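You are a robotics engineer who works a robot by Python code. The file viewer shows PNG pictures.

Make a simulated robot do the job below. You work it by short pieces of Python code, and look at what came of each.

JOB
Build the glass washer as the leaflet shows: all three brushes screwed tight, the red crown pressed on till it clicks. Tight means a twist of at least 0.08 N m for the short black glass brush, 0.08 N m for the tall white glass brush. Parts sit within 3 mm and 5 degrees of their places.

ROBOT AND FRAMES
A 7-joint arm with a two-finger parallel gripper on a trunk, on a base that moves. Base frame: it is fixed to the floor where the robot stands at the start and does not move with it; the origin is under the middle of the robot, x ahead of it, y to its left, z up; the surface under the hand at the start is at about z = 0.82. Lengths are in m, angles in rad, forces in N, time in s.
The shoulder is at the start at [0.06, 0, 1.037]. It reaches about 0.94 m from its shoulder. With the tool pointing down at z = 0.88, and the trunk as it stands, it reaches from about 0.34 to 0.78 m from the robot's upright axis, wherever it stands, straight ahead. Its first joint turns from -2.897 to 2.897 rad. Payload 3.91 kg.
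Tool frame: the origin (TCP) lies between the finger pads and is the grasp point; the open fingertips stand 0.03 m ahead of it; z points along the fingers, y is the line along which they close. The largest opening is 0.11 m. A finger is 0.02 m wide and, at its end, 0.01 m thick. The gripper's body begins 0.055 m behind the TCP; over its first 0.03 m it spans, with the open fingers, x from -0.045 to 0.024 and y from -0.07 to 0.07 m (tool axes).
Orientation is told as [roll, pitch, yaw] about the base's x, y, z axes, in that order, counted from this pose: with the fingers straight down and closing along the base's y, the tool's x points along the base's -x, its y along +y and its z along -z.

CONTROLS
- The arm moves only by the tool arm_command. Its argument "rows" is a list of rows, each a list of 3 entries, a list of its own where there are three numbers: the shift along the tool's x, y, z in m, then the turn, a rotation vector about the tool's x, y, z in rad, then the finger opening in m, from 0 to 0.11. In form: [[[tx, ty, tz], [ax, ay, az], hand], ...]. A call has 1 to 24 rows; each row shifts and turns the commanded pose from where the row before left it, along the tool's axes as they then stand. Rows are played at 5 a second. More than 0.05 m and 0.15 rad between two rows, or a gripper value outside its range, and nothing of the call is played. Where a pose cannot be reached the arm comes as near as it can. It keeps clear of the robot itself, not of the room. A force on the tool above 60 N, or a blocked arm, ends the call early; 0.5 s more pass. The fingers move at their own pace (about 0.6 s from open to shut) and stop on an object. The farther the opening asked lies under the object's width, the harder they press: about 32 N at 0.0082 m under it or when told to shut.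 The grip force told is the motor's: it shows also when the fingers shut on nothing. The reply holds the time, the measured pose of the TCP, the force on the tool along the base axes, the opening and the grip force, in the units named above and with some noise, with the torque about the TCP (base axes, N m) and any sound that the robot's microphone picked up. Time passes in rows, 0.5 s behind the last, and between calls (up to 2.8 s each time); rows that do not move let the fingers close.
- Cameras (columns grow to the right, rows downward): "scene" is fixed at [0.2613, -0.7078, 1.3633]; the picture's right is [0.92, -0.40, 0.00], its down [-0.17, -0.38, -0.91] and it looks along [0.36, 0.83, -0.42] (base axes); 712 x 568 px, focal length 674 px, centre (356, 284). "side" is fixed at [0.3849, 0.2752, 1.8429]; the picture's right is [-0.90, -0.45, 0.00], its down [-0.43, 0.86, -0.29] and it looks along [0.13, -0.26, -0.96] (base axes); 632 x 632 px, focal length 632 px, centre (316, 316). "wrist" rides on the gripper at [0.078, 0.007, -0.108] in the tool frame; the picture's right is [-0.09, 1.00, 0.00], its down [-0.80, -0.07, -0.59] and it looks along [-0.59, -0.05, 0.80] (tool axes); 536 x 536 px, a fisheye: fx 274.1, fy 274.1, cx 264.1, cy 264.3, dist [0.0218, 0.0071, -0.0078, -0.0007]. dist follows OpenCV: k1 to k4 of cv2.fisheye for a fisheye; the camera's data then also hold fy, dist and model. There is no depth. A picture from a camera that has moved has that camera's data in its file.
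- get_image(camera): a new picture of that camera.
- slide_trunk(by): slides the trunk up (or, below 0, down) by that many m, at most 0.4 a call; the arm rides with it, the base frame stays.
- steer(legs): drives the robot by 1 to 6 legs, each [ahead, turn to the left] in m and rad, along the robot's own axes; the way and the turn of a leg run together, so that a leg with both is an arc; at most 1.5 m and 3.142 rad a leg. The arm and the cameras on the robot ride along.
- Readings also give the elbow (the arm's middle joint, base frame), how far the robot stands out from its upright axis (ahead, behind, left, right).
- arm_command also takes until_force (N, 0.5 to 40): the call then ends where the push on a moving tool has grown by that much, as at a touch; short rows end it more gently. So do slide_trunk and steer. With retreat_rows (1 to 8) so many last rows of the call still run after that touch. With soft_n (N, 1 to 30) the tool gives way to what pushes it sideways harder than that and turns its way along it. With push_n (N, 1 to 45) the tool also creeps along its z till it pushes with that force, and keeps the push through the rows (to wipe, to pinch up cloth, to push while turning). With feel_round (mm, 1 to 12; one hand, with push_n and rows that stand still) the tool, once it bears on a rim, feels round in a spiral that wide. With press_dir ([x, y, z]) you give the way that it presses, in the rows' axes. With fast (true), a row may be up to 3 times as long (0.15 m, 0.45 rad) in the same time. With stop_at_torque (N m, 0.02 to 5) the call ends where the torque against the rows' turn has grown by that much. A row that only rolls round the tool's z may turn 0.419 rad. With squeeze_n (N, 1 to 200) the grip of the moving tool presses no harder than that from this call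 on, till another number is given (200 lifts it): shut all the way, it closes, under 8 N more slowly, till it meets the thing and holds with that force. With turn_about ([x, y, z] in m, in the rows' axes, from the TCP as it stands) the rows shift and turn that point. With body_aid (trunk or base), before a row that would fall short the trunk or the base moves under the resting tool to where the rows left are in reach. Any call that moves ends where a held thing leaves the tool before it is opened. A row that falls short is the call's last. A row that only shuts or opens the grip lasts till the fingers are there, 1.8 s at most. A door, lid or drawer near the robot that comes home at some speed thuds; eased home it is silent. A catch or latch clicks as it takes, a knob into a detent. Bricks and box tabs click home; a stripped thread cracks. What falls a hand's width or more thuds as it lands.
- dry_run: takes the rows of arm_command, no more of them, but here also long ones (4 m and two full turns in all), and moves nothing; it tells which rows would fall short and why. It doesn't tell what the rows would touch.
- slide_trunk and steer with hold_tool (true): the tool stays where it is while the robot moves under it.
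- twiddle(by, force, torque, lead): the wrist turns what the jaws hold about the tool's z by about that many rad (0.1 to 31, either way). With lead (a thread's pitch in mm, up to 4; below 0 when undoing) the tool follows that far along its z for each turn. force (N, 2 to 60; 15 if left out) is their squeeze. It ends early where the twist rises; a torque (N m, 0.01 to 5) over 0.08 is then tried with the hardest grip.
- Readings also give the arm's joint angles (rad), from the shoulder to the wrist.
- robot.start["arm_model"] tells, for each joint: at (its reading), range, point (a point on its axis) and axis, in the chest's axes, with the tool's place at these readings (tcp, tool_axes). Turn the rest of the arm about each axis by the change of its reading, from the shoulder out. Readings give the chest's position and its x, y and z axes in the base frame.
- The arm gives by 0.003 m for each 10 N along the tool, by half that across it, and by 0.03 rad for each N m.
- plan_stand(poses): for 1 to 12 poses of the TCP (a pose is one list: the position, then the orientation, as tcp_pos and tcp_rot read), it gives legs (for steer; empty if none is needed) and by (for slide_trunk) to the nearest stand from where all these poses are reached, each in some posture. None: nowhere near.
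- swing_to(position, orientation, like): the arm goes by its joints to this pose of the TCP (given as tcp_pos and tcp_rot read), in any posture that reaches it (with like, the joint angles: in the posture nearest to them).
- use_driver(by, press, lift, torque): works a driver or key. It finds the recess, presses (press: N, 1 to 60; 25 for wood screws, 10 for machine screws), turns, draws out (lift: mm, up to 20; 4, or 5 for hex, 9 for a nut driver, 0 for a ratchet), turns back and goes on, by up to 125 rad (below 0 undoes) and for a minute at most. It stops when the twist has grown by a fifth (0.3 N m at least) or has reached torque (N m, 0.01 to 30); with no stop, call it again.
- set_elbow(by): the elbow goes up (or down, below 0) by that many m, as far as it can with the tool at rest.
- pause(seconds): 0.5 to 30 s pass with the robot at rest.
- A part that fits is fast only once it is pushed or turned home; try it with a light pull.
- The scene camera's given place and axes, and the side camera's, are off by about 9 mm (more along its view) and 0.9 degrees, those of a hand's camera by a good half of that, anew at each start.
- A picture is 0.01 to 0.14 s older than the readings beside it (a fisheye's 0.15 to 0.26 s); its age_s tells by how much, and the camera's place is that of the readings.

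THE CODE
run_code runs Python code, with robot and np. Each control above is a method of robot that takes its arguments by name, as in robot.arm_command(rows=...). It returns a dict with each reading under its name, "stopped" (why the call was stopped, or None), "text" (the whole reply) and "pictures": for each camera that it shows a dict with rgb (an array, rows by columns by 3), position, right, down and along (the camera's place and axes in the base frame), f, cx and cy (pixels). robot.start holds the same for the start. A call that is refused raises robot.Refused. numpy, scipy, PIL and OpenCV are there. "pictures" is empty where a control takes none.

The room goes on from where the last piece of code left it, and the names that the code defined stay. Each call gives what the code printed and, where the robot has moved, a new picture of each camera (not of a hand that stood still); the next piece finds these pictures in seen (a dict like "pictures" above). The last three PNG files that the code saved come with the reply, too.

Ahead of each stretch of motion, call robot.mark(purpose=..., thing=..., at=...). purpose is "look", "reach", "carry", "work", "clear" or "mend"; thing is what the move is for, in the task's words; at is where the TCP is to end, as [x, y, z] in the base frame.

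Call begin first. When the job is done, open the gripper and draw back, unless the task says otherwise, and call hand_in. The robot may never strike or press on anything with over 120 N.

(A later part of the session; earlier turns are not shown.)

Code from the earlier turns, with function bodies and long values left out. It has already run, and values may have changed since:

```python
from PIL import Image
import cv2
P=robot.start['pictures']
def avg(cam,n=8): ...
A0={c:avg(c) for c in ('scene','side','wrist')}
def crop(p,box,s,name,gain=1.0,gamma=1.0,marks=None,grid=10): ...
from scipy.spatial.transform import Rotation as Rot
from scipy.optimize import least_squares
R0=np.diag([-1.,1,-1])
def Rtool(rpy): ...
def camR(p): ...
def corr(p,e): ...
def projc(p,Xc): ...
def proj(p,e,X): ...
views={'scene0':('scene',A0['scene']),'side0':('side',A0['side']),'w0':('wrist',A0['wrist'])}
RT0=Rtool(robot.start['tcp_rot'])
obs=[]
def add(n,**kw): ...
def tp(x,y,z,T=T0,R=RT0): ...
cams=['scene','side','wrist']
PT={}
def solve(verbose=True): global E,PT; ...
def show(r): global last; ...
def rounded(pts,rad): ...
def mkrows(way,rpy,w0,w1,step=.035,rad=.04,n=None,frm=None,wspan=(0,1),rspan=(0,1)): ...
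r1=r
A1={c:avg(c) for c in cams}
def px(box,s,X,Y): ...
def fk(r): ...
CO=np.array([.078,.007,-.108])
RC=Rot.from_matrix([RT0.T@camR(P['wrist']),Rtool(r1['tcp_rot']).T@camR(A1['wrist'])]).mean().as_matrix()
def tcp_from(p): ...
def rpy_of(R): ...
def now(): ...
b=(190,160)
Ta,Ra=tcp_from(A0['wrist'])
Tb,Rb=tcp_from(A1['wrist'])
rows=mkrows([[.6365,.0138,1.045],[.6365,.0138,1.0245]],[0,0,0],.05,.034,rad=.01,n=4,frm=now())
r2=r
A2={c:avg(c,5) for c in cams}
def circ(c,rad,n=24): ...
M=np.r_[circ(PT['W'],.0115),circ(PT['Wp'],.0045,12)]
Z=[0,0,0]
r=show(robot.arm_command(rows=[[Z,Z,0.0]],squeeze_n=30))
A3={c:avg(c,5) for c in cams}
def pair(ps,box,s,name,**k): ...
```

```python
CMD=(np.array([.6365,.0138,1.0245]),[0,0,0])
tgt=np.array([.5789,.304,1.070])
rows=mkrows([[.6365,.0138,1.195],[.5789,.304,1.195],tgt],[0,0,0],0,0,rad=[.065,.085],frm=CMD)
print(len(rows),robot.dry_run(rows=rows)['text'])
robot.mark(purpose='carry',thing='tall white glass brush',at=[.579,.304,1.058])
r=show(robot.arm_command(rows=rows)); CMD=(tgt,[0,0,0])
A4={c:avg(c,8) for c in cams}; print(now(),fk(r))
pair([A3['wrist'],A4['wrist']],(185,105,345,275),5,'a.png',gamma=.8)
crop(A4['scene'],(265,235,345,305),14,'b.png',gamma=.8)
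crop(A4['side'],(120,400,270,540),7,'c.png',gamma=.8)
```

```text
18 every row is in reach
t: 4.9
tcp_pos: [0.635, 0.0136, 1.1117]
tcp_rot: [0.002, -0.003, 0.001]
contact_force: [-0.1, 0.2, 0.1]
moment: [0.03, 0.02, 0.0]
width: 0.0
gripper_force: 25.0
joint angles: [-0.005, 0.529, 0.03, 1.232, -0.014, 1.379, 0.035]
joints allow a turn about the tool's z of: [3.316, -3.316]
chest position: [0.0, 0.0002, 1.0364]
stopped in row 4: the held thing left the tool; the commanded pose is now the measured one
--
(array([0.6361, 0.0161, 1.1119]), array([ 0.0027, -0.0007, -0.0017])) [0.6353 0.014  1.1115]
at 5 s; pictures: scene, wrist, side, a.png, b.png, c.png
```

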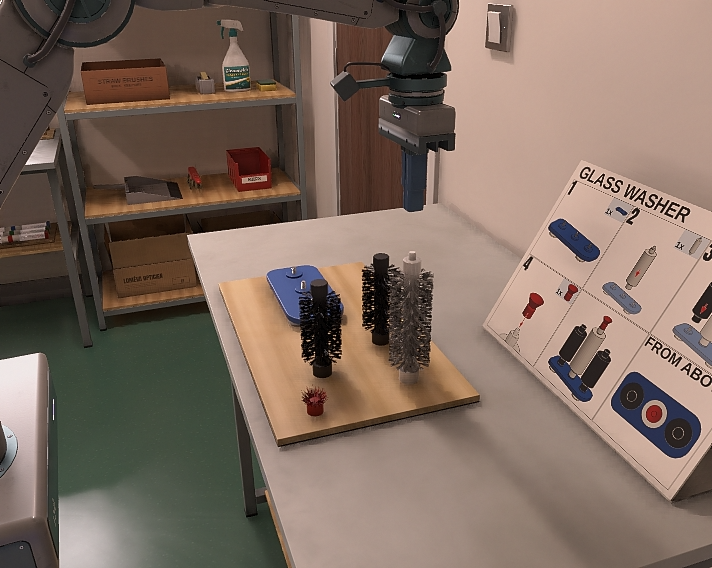

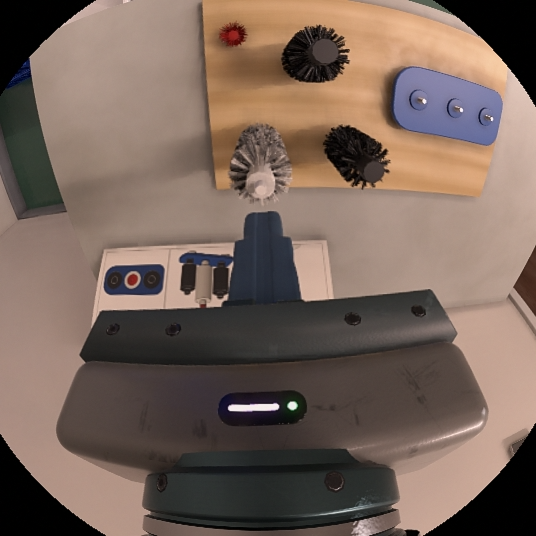

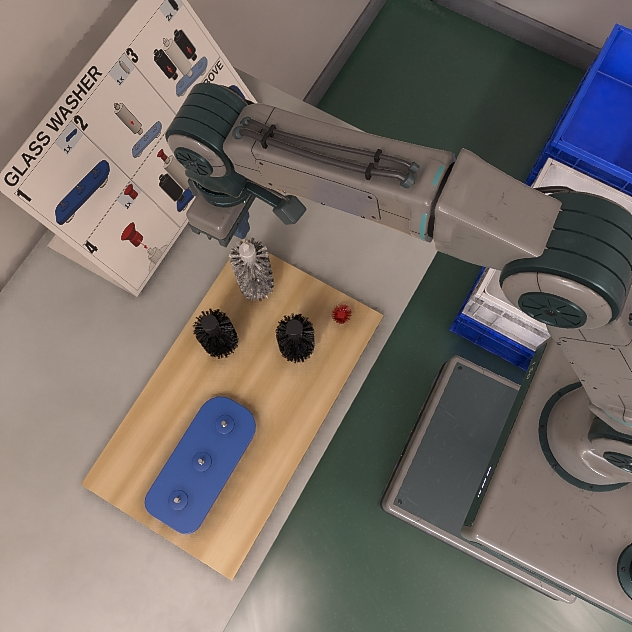

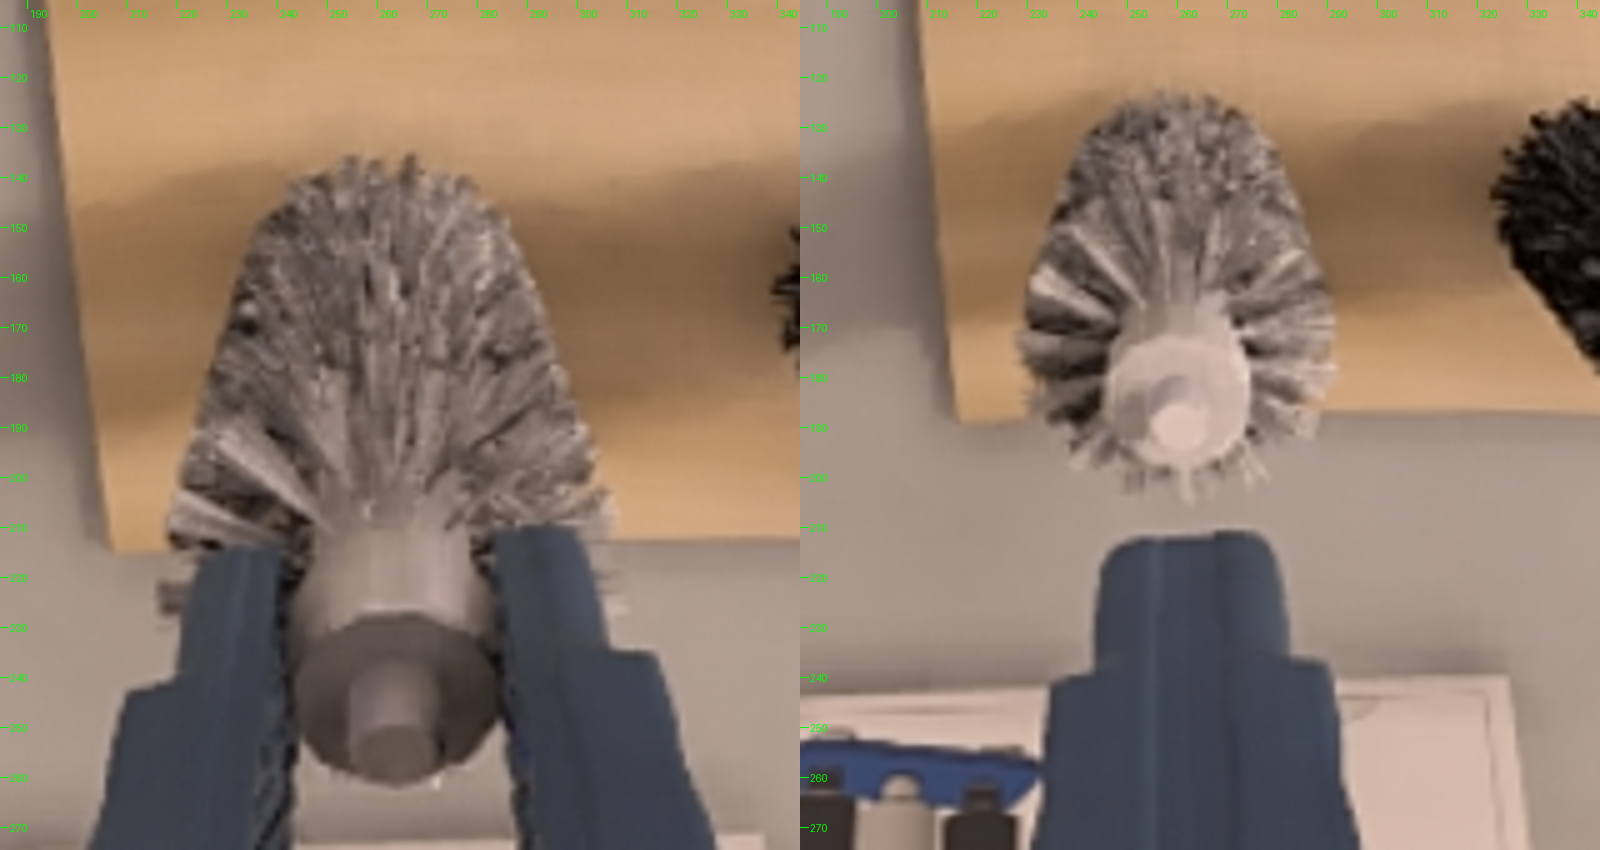

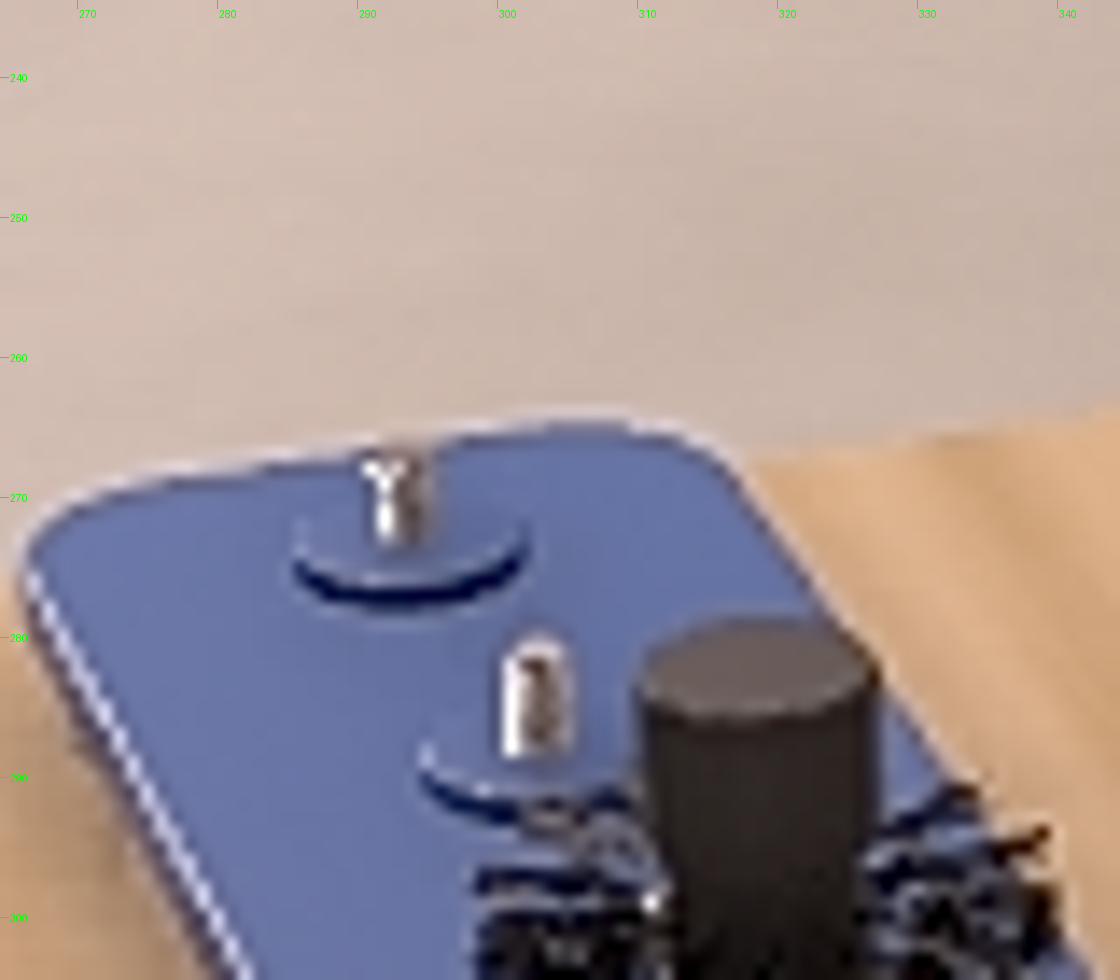

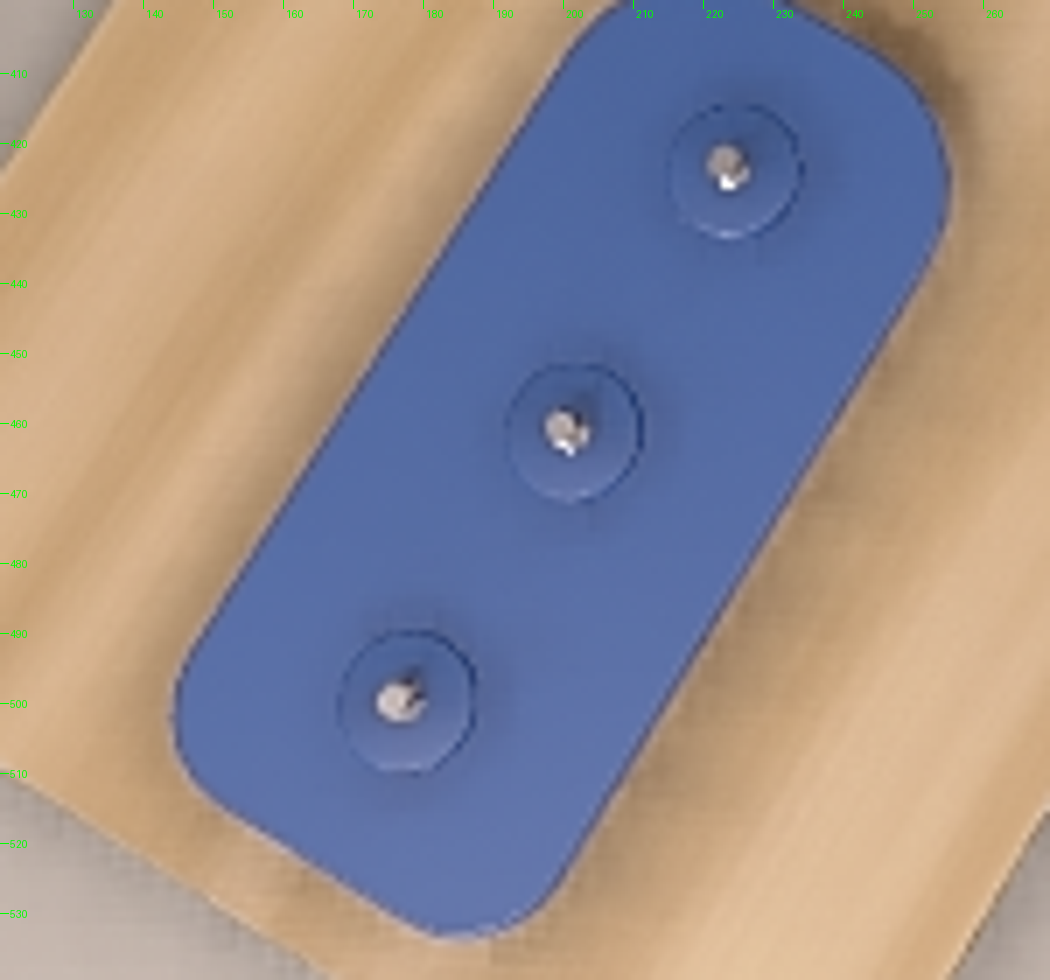

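```python
r4=r
pair([A0['scene'],A3['scene'],A4['scene']],(378,240,442,395),8,'a.png',gamma=.8)
pair([A0['side'],A4['side']],(220,228,285,308),11,'b.png',gamma=.8)
M=np.r_[circ(PT['W'],.0115),circ(PT['Wp'],.0045,12),circ(PT['B1'],.0105),circ(PT['B2'],.0105),[PT[k] for k in('S1','S2','S3','K','C2','C3')]]
crop(A4['wrist'],(200,10,500,215),5,'c.png',gamma=.8,marks=proj(A4['wrist'],E['wrist'],M))
print(rows[:4])
```

```text
[[[0.0, 0.0, -0.011139943628406979], [0.0, 0.0, 0.0], 0.0], [[0.0, 0.0, -0.022279887256813957], [0.0, 0.0, 0.0], 0.0], [[0.0, 0.0, -0.033419830885220936], [0.0, 0.0, 0.0], 0.0], [[0.0, 0.0, -0.03341983088522116], [0.0, 0.0, 0.0], 0.0]]
at 5 s; pictures: a.png, b.png, c.png
```

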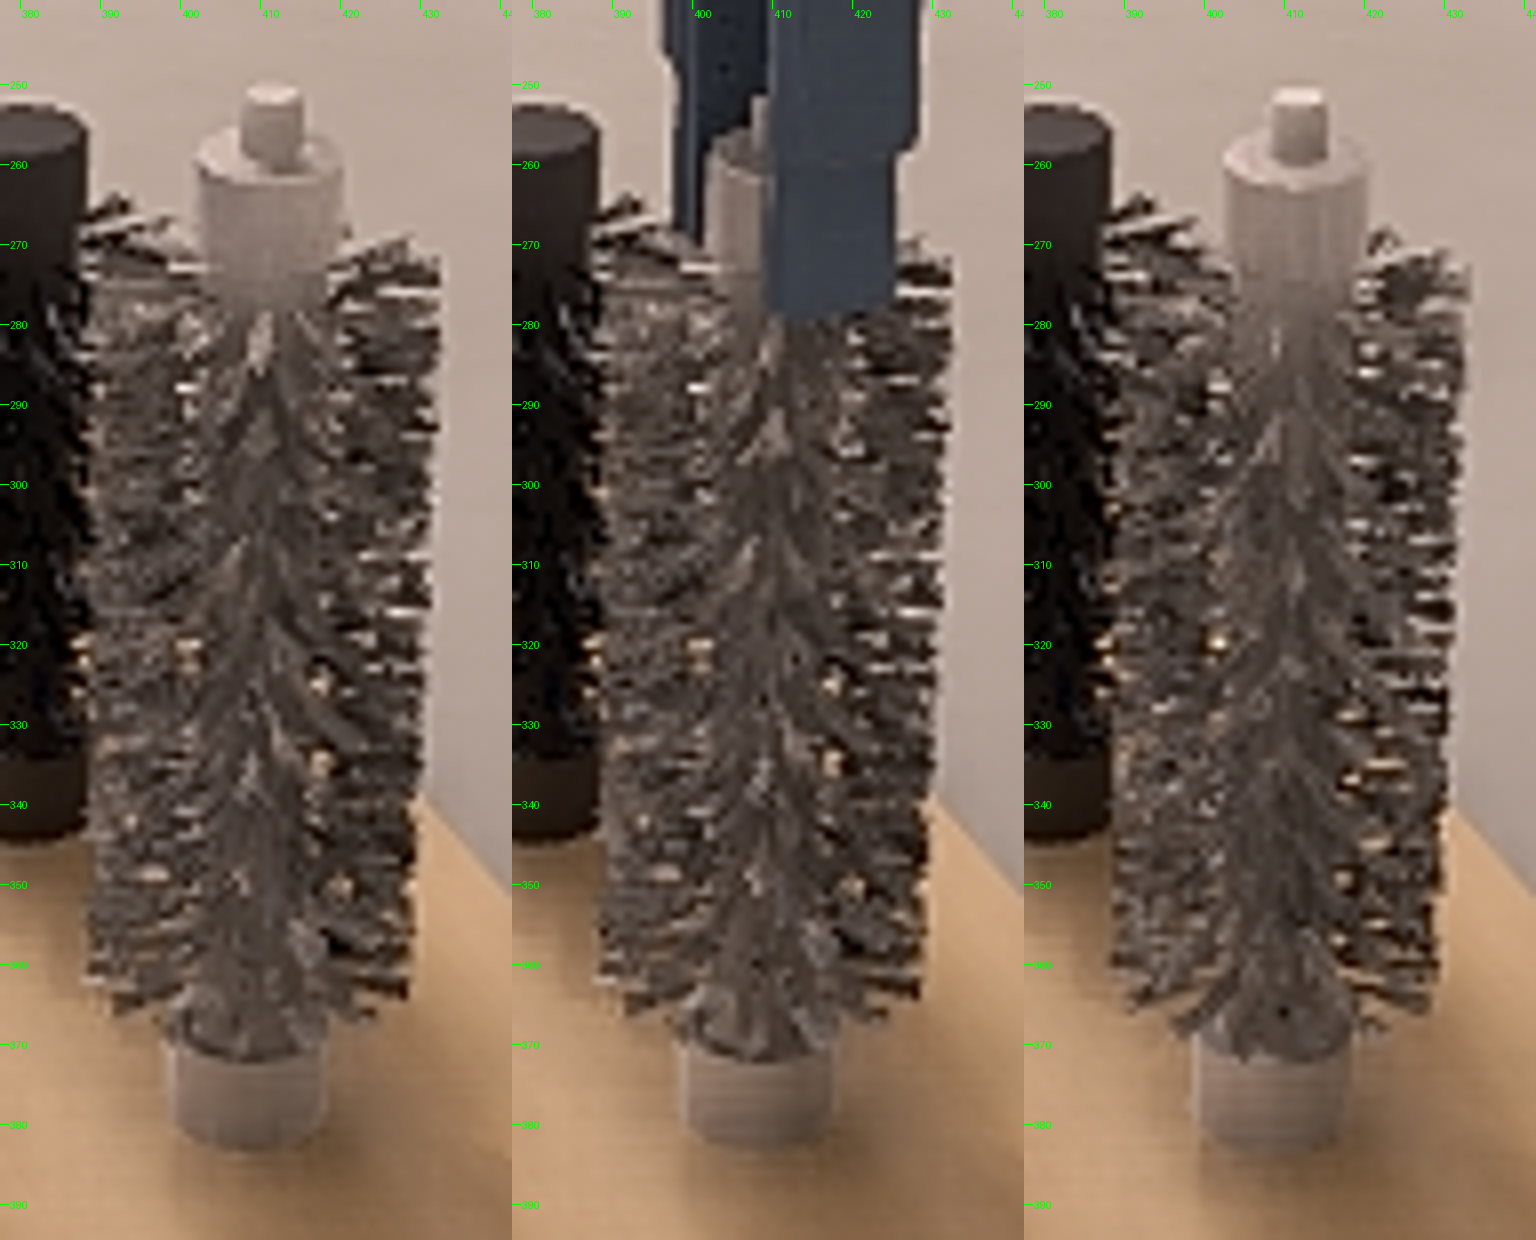

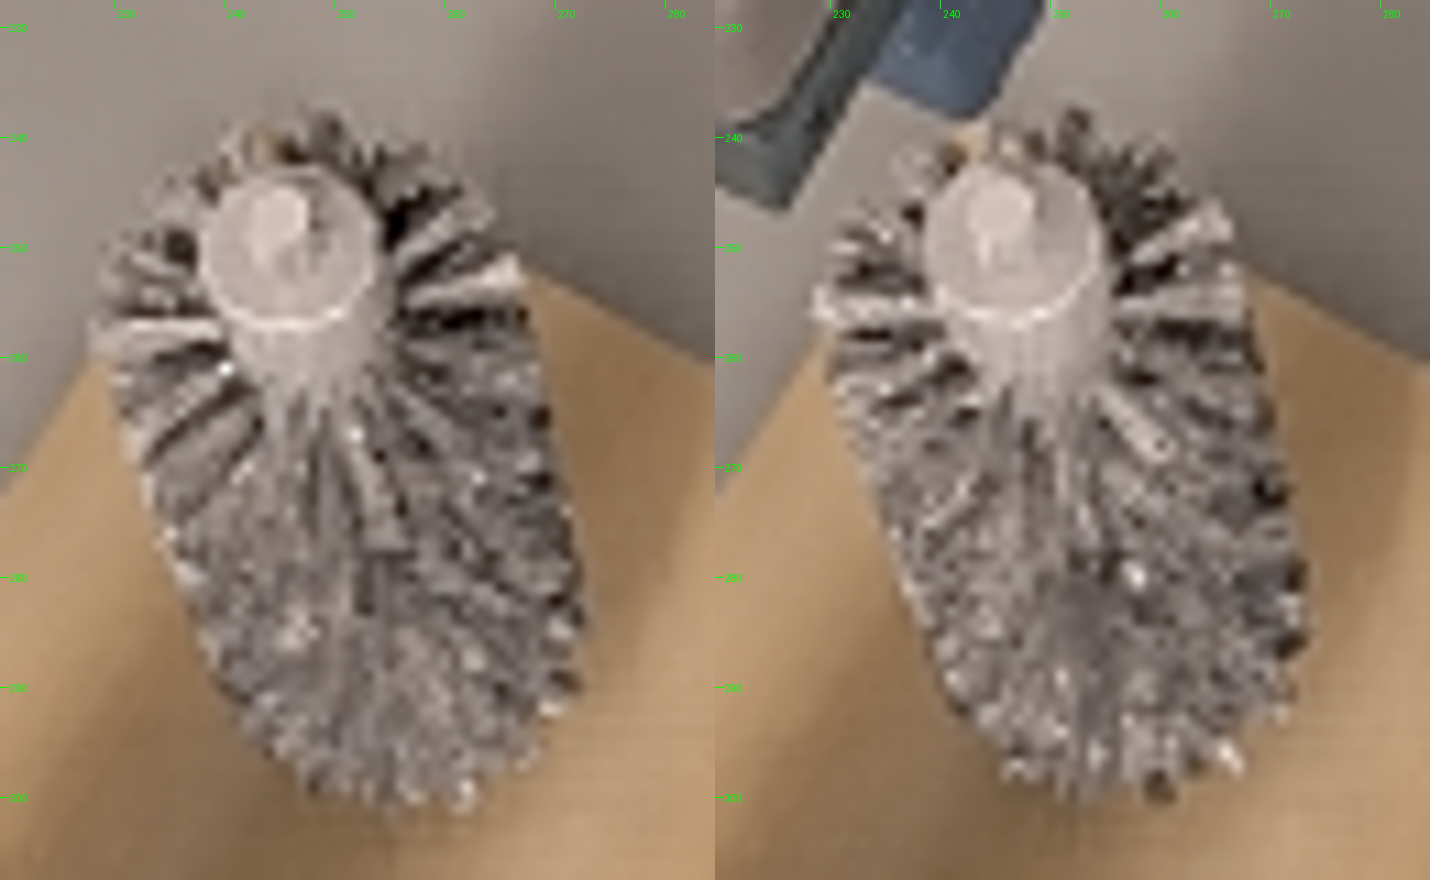

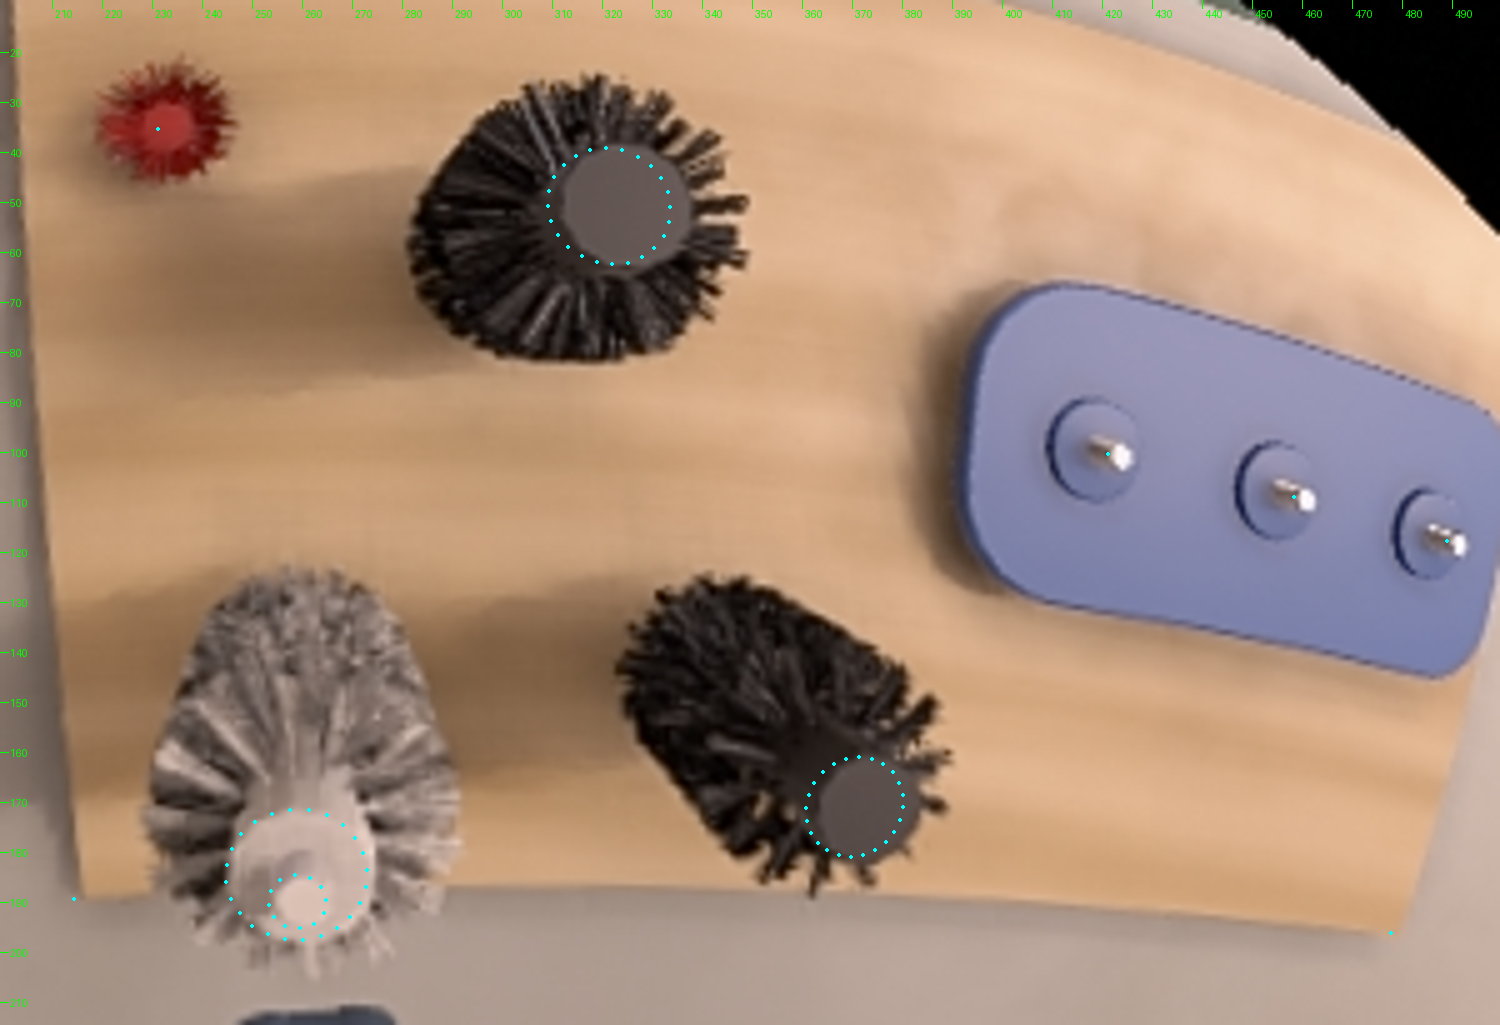

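```python
from scipy import ndimage as ni
stops={}
def addstop(n,r,A,extra=None):
    Tc,Rc=tcp_from(A['wrist']); L=[np.array(r['tcp_pos']),Tc-np.array([.0006,.0004,0]),fk(r)]
    if extra is not None: L+=[np.array(extra)]*2
    R=Rot.from_matrix([Rtool(r['tcp_rot']),Rc]).mean().as_matrix()
    stops[n]=(np.mean(L,0),R); views['w'+n]=('wrist',A['wrist']); print('stop',n,stops[n][0],rpy_of(R))
addstop('0',robot.start,A0,[.4413,-.0171,1.0878]); addstop('1',r1,A1,[.6333,.0106,1.0602]); addstop('2',r2,A2,[.6361,.014,1.0241]); addstop('4',r4,A4)
WP=A0['wrist']
def pw(Xt,e):  # tool-frame point to wrist pixel
    return projc(WP,(np.atleast_2d(Xt)-(CO+RC@e[:3]))@(RC@Rot.from_rotvec(e[3:]).as_matrix()))
def pv(v,X,E_=None,S_=None):
    E_=E_ or E; S_=S_ or ST
    c,p=views[v]
    if c=='wrist':
        T,R=S_.get(v[1:],stops[v[1:]]); return pw((np.atleast_2d(X)-T)@R,E_[c])
    return proj(p,E_[c],X)
ST=dict(stops)
crop(A2['wrist'],(425,85,536,150),12,'a.png',gamma=.8)
crop(A4['wrist'],(400,80,510,145),12,'b.png',gamma=.8)
def disc(p,uv,tol=14,win=25):
    x,y=int(round(uv[0])),int(round(uv[1])); a=p['rgb']; y0=max(0,y-win)
    sub=cv2.resize(a[y0:y+win+1,x-win:x+win+1].astype(np.float32),None,fx=4,fy=4,interpolation=cv2.INTER_LINEAR)
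    m=np.linalg.norm(sub-a[y-1:y+2,x-1:x+2].mean((0,1)),axis=2)<tol
    m=ni.binary_opening(m,cv2.getStructuringElement(cv2.MORPH_ELLIPSE,(21,21))); l,n=ni.label(m); m=l==l[(y-y0)*4+2,win*4+2]
    cy,cx=ni.center_of_mass(m); return np.array([x-win+(cx+.5)/4-.5,y0+(cy+.5)/4-.5]),np.sqrt(m.sum()/np.pi)/4
for v in ('w1','w2','w4','side0'):
    for n in ('B1','B2','K'):
        uv=pv(v,PT[n])[0]; print(v,n,uv,disc(views[v][1],uv,18))
ims=[crop(A2['wrist'],(195,200,225,230),14,None),crop(A2['wrist'],(490,200,520,230),14,None),crop(A4['wrist'],(245,170,275,200),14,None)]
o=Image.new('RGB',(1260,420)); [o.paste(m,(420*i,0)) for i,m in enumerate(ims)]; o.save('c.png')
```

```text
stop 0 [ 0.4415 -0.0169  1.0877] [-0.0009  0.001  -0.0007]
stop 1 [0.633  0.0105 1.0604] [ 0.0009  0.001  -0.0013]
stop 2 [0.6362 0.0142 1.0239] [ 0.0011  0.0018 -0.0017]
stop 4 [0.6353 0.0144 1.1117] [ 0.0023 -0.0019 -0.0003]
w1 B1 [345.8311  48.5998] (array([346.035 ,  48.0095]), np.float64(14.925054010789845))
w1 B2 [397.3015 194.8891] (array([397.3191, 193.57  ]), np.float64(11.432672347890454))
w1 K [232.6279  30.2805] (array([232.4919,  30.0713]), np.float64(5.065938666581754))
w2 B1 [357.865   37.1527] (array([356.8535,  38.0742]), np.float64(17.818925654155784))
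w2 B2 [413.7735 211.4793] (array([412.3481, 209.6377]), np.float64(12.73729053269575))
w2 K [224.9192  21.5941] (array([225.2571,  21.9621]), np.float64(5.6242372762459265))
w4 B1 [323.6875  51.51  ] (array([325.076 ,  50.7315]), np.float64(12.26788054479149))
w4 B2 [372.1299 171.831 ] (array([373.457 , 171.2314]), np.float64(10.044119650441006))
w4 K [232.6825  35.4316] (array([233.0823,  34.6657]), np.float64(4.207848312258102))
side0 B1 [293.5583 326.4962] (array([293.9467, 327.0086]), np.float64(7.938851142601841))
side0 B2 [208.8559 321.691 ] (array([208.8138, 321.7927]), np.float64(7.694520051971082))
side0 K [340.9414 314.1236] (array([341.0668, 313.8184]), np.float64(3.4578194139918064))
at 5 s; pictures: a.png, b.png, c.png
```

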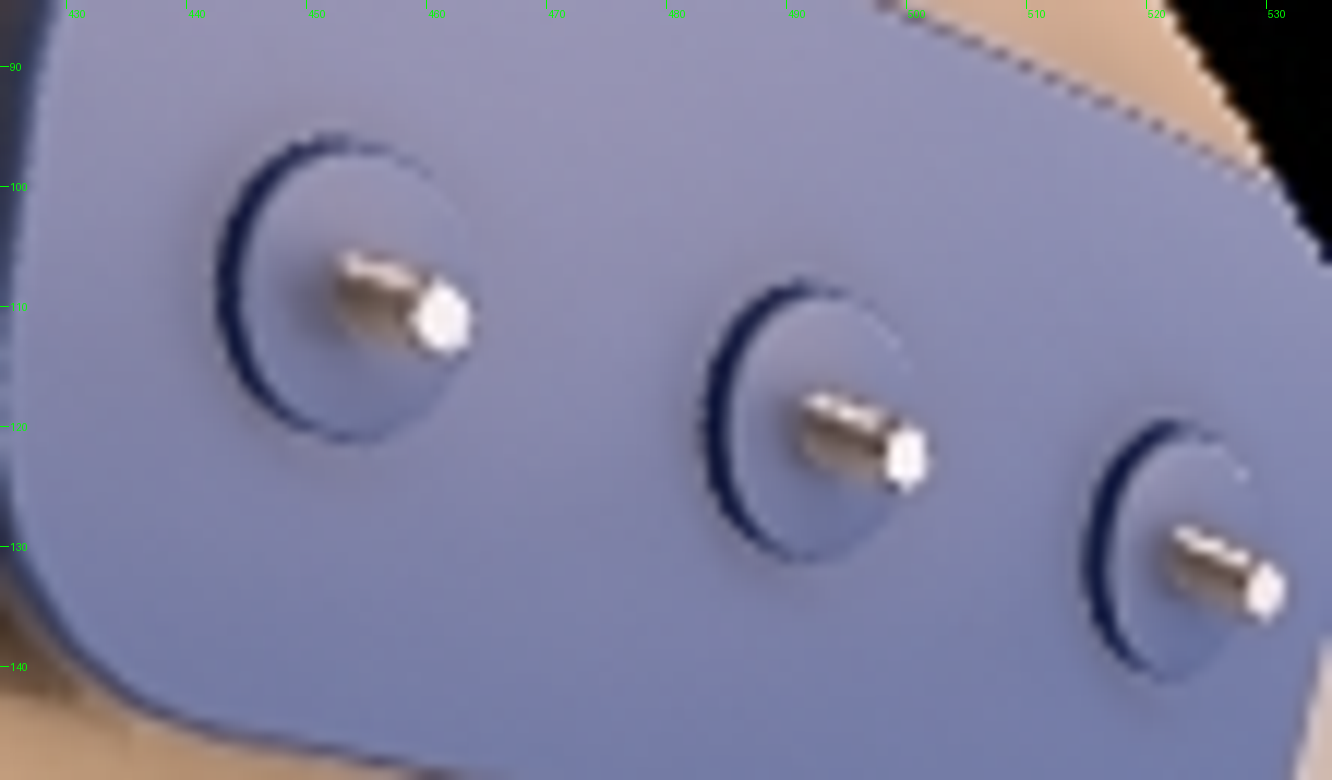

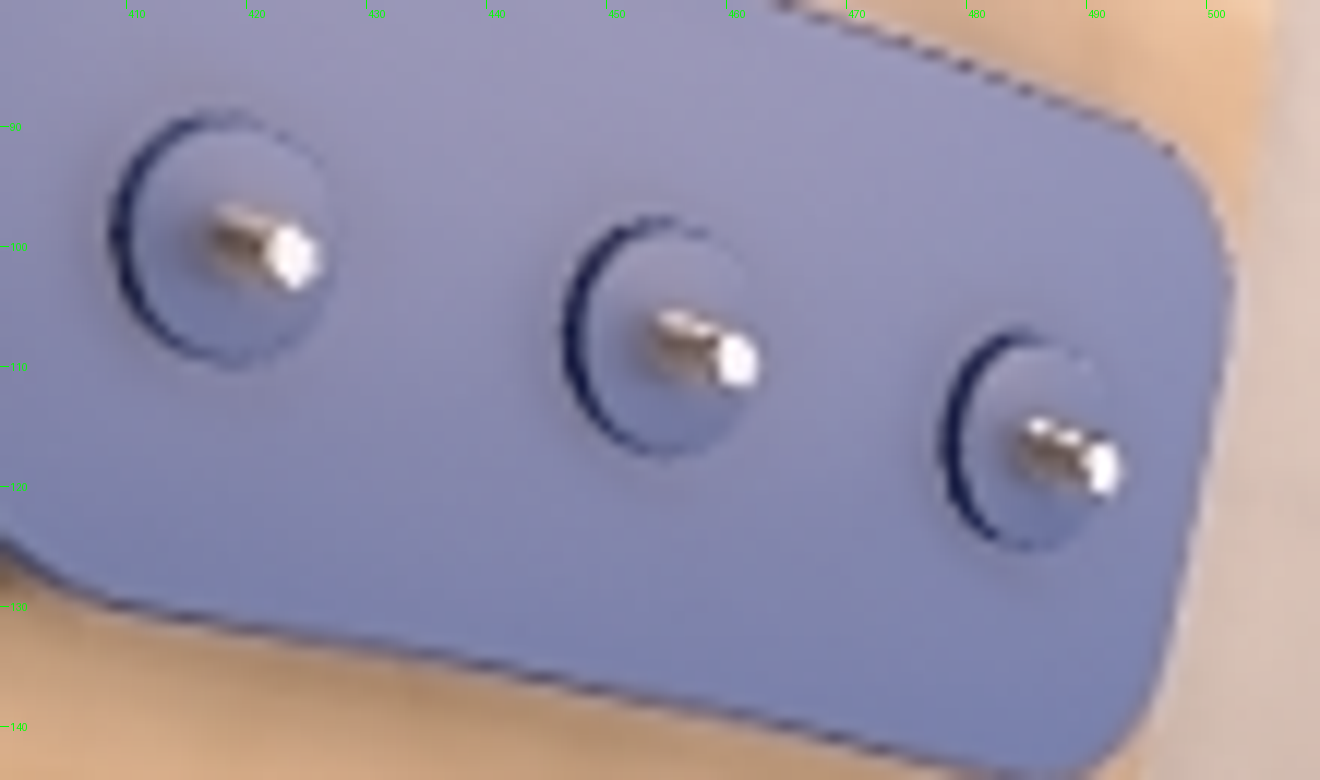

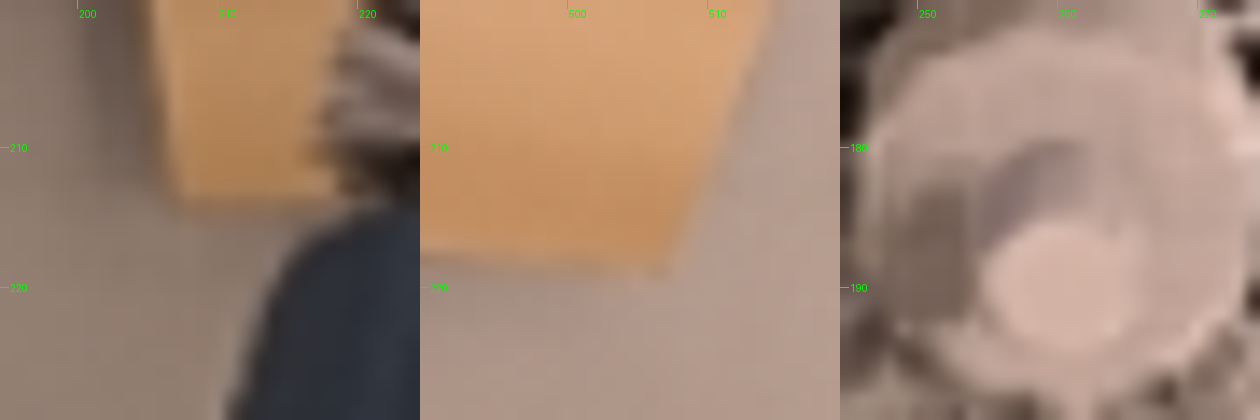

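```python
b=(425,85); add('S1',w2=px(b,12,442,318)); add('S2',w2=px(b,12,906,457)); add('S3',w2=px(b,12,1265,591))
b=(400,80); add('S1',w4=px(b,12,292,256)); add('S2',w4=px(b,12,737,359)); add('S3',w4=px(b,12,1102,467))
add('B1',w2=(356.85,38.07),w4=(325.08,50.73)); add('B2',w2=(412.35,209.64),w4=(373.46,171.23)); add('K',w2=(225.26,21.96),w4=(233.08,34.67))
add('C2',w2=(207.2,214),w4=px((200,10),5,83,899)); add('C3',w2=(507.1,219),w4=px((200,10),5,1401,937))
add('W',w2=px((200,180),9,567,553)); add('Wp',w2=px((200,180),9,571,661))
add('Vp',w4=(260.1,189.9),side0=px((220,228),11,1002-715,205),scene0=px((378,240),8,1299-1024,95))
add('V',w4=(260,184.7),side0=px((220,228),11,1013-715,239),scene0=px((378,240),8,1297-1024,158))
tk=[('w','0',(.01,-.055,.03),(169.5,221),1),('w','0',(-.01,-.055,.03),(177.3,247.5),1),('w','0',(.01,.055,.03),(355.8,206.5),1),('w','0',(-.01,.055,.03),(353.3,234.5),1),
('scene0','0',(0,.055,.03),(257,243),.5),('scene0','0',(0,-.065,.03),(286.5,282.2),1),
('w','1',(.01,-.025,.03),px((190,160),8,226,452),1),('w','1',(-.01,-.025,.03),px((190,160),8,267,680),1.5),('w','1',(.01,.025,.03),px((190,160),8,936,393),1),('w','1',(-.01,.025,.03),px((190,160),8,932,625),1.5),
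('scene0','1',(0,.025,.03),px((340,170),9,565,641),.5),('scene0','1',(0,-.035,.03),px((340,170),9,762,791),1),
('scene0','2',(0,-.027,.03),px((360,200),10,610,810),1),('w','4',(.01,0,.03),px((185,105),5,390,534),1)]
vert=[('B1','B1f'),('B2','B2f'),('W','Wf'),('W','Wp'),('K','Kf'),('S1','D1'),('S2','D2'),('S3','D3'),('V','Vp')]
lev=[('B1','B2'),('S1','S2'),('S3','S2'),('D1','D2'),('D3','D2'),('V','W'),('Vp','Wp')]
def solve(verbose=True):
    global E,PT,ST
    names=sorted({o[0] for o in obs}); sn=list(stops); k0=19+6*len(sn)
    x0=np.r_[np.concatenate([E[c] for c in cams]),np.zeros(k0-18),np.concatenate([PT.get(n,[.6,.1,.9]) for n in names])]
    def un(x):
        S={s:(stops[s][0]+x[19+6*i:22+6*i],Rot.from_rotvec(x[22+6*i:25+6*i]).as_matrix()@stops[s][1]) for i,s in enumerate(sn)}
        return {c:x[6*i:6*i+6] for i,c in enumerate(cams)},S,{n:x[k0+3*i:k0+3+3*i] for i,n in enumerate(names)}
    ob=sorted(obs,key=lambda o:o[1]); vs=sorted({o[1] for o in ob})
    def f(x):
        E,S,Q=un(x); r=[]
        for v in vs:
            oo=[o for o in ob if o[1]==v]
            r+=list(((pv(v,np.array([Q[o[0]] for o in oo]),E,S)-np.array([o[2] for o in oo]))/.35).ravel())
        for v,s,X,uv,sg in tk:
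            X=np.array(X)+[0,np.sign(X[1])*x[18],0]
            r+=list(((pw(X,E['wrist']) if v=='w' else pv(v,S[s][0]+S[s][1]@X,E,S))[0]-uv)/sg)
        r.append(x[18]/.0005)
        for c,k in zip(cams,(1,1,.55)): r+=list(E[c]/(k*np.array([.005,.005,.009,.012,.012,.012])))
        r+=list(x[19:k0]/np.tile([.0004]*3+[.0012]*3,len(sn)))
        zs=[Q[n][2] for n in('C1','C2','C3','C4','B1f','B2f','Wf','Kf')]
        r+=list((np.array(zs)-np.mean(zs))/.0002)
        for a,b in vert: r+=list((Q[a]-Q[b])[:2]/.0002)
        for a,b in lev: r.append((Q[a]-Q[b])[2]/.0001)
        r+=list((Q['S1']+Q['S3']-2*Q['S2'])[:2]/.0001)
        return np.array(r)
    s=least_squares(f,x0,x_scale=.01,loss='soft_l1',f_scale=2); E,ST,PT=un(s.x)
    sd=np.sqrt(np.diag(np.linalg.inv(s.jac.T@s.jac)))
    print('cost',2*s.cost,len(s.fun)-len(x0),'gap',s.x[18])
    if verbose:
        for c in cams: print(c,E[c].round(4))
        for k in sn: print('stop',k,ST[k][0],rpy_of(ST[k][1]),(1e3*(ST[k][0]-stops[k][0])).round(1))
        for i,n in enumerate(names): print(n,PT[n].round(4),(sd[k0+3*i:k0+3+3*i]*1e3).round(1))
        for i,o in enumerate(ob):
            rr=s.fun[2*i:2*i+2]*.35
            if np.abs(rr).max()>.7: print('res',o[:2],rr.round(2))
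        print(s.fun[2*len(ob):2*len(ob)+2*len(tk)].round(1))
solve()
V=PT['V']
M=np.r_[circ(V,.0115),circ(V-[0,0,.018],.0115),circ(V-[0,0,.022],.029,48)]
M2=np.r_[circ(PT['B1'],.011),circ(PT['B1']-[0,0,.018],.011),circ(PT['B1']-[0,0,.022],.029,48),circ(PT['B2'],.011),circ(PT['B2']-[0,0,.018],.011)]
crop(A4['scene'],(295,240,440,320),10,'a.png',gamma=.6,marks=pv('scene0',np.r_[M,M2]))
```

```text
cost 125.50642552171061 160 gap 0.000827492078688137
scene [ 0.0046  0.0005  0.0076 -0.0144 -0.0227  0.0034]
side [ 0.0004 -0.0004 -0.011  -0.0075 -0.0092 -0.0025]
wrist [-0.0025 -0.     -0.0053 -0.0212  0.018   0.0008]
stop 0 [ 0.4413 -0.0165  1.0877] [-0.0004  0.0007 -0.001 ] [-0.2  0.4  0. ]
stop 1 [0.6333 0.0105 1.0603] [ 0.002   0.0009 -0.001 ] [ 0.2 -0.1 -0.1]
stop 2 [0.636  0.0142 1.0256] [ 0.0012  0.0018 -0.001 ] [-0.2  0.1  1.7]
stop 4 [0.6354 0.014  1.1106] [ 0.0005 -0.0018 -0.0006] [ 0.2 -0.4 -1.1]
B1 [0.5285 0.0753 0.973 ] [0.5 0.5 0.7]
B1f [0.5285 0.0753 0.8295] [0.5 0.5 1. ]
B2 [0.6415 0.1239 0.9729] [0.6 0.6 0.7]
B2f [0.6416 0.1239 0.8296] [0.6 0.6 1. ]
C1 [ 0.4267 -0.0438  0.8295] [0.7 0.7 1. ]
C2 [ 0.7062 -0.0608  0.8295] [0.7 0.6 1. ]
C3 [0.7338 0.4201 0.8295] [1.3 1.7 1. ]
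C4 [0.4539 0.4357 0.8295] [1.3 1.7 1. ]
D1 [0.5727 0.2374 0.8541] [0.8 0.9 1. ]
D2 [0.5765 0.3037 0.8541] [0.9 1.1 1. ]
D3 [0.5803 0.3699 0.8541] [1.  1.4 1. ]
K [ 0.4886 -0.0077  0.8482] [0.6 0.6 1. ]
Kf [ 0.4885 -0.0077  0.8295] [0.6 0.6 1. ]
S1 [0.5728 0.2374 0.8667] [0.8 0.9 0.9]
S2 [0.5766 0.3036 0.8667] [0.9 1.1 0.9]
S3 [0.5803 0.3699 0.8667] [1.  1.4 0.9]
V [0.6353 0.0123 1.0122] [0.5 0.4 0.6]
Vp [0.6353 0.0123 1.0235] [0.5 0.4 0.6]
W [0.6356 0.0138 1.0122] [0.5 0.4 0.6]
Wf [0.6356 0.0137 0.8295] [0.5 0.4 1. ]
Wp [0.6356 0.0139 1.0235] [0.5 0.4 0.6]
res ('S3', 'scene0') [ 0.52 -1.07]
res ('S3', 'w0') [ 0.86 -0.05]
[ 0.3 -0.6  0.5  0.   0.  -0.3 -0.6  0.2  0.9 -0.6  0.7  0.1 -0.  -0.7  0.2 -0.6 -0.2 -0.1  0.1 -0.1 -0.1 -0.5 -0.2  0.1  0.3 -1.6 -0.7  0.2]
at 5 s; pictures: a.png
```

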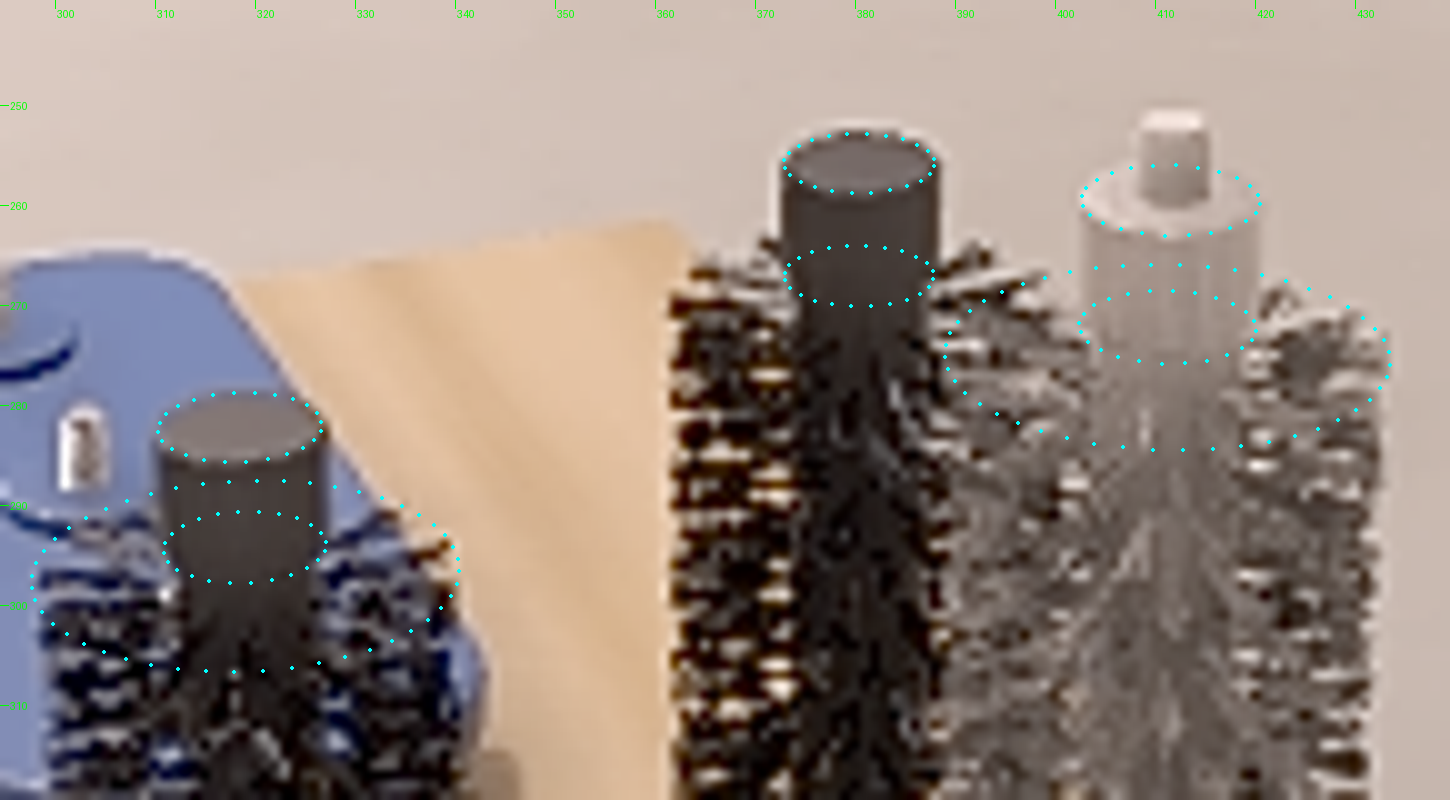

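```python
def still(w,n=1): return [[[0,0,0],[0,0,0],w]]*n
CMD=(np.array([.6353,.0140,1.1117]),[.0012,-.0018,-.0005])
tgt=np.array([.6356,.0124,1.0225])
robot.mark(purpose='mend',thing='tall white glass brush',at=tgt.tolist())
rows=mkrows([tgt],[0,0,0],.036,.036,n=7,frm=CMD)+still(.036)
r=show(robot.arm_command(rows=rows,squeeze_n=200)); r5=r; CMD=(tgt,[0,0,0])
A5={c:avg(c,5) for c in cams}; addstop('5',r,A5,tgt)
M=np.r_[circ([0,0,.0105],.0115),circ([0,0,-.0008],.0045,12)]
crop(A5['scene'],(360,200,470,310),10,'a.png',gamma=.8)
crop(A5['wrist'],(200,180,330,310),9,'b.png',gamma=.8,marks=pw(M,E['wrist']))
```

```text
t: 6.7
tcp_pos: [0.6362, 0.0125, 1.0228]
tcp_rot: [0.002, -0.001, -0.001]
contact_force: [0.7, -0.6, 2.0]
moment: [-0.02, 0.02, 0.0]
width: 0.0361
gripper_force: 0.0
joint angles: [-0.002, 0.581, 0.028, 1.403, -0.016, 1.157, 0.033]
joints allow a turn about the tool's z of: [3.665, -3.665]
chest position: [0.0, 0.0002, 1.0364]
--
stop 5 [0.6358 0.0122 1.0225] [ 0.0012 -0.0007 -0.0009]
at 7 s; pictures: scene, wrist, side, a.png, b.png
```

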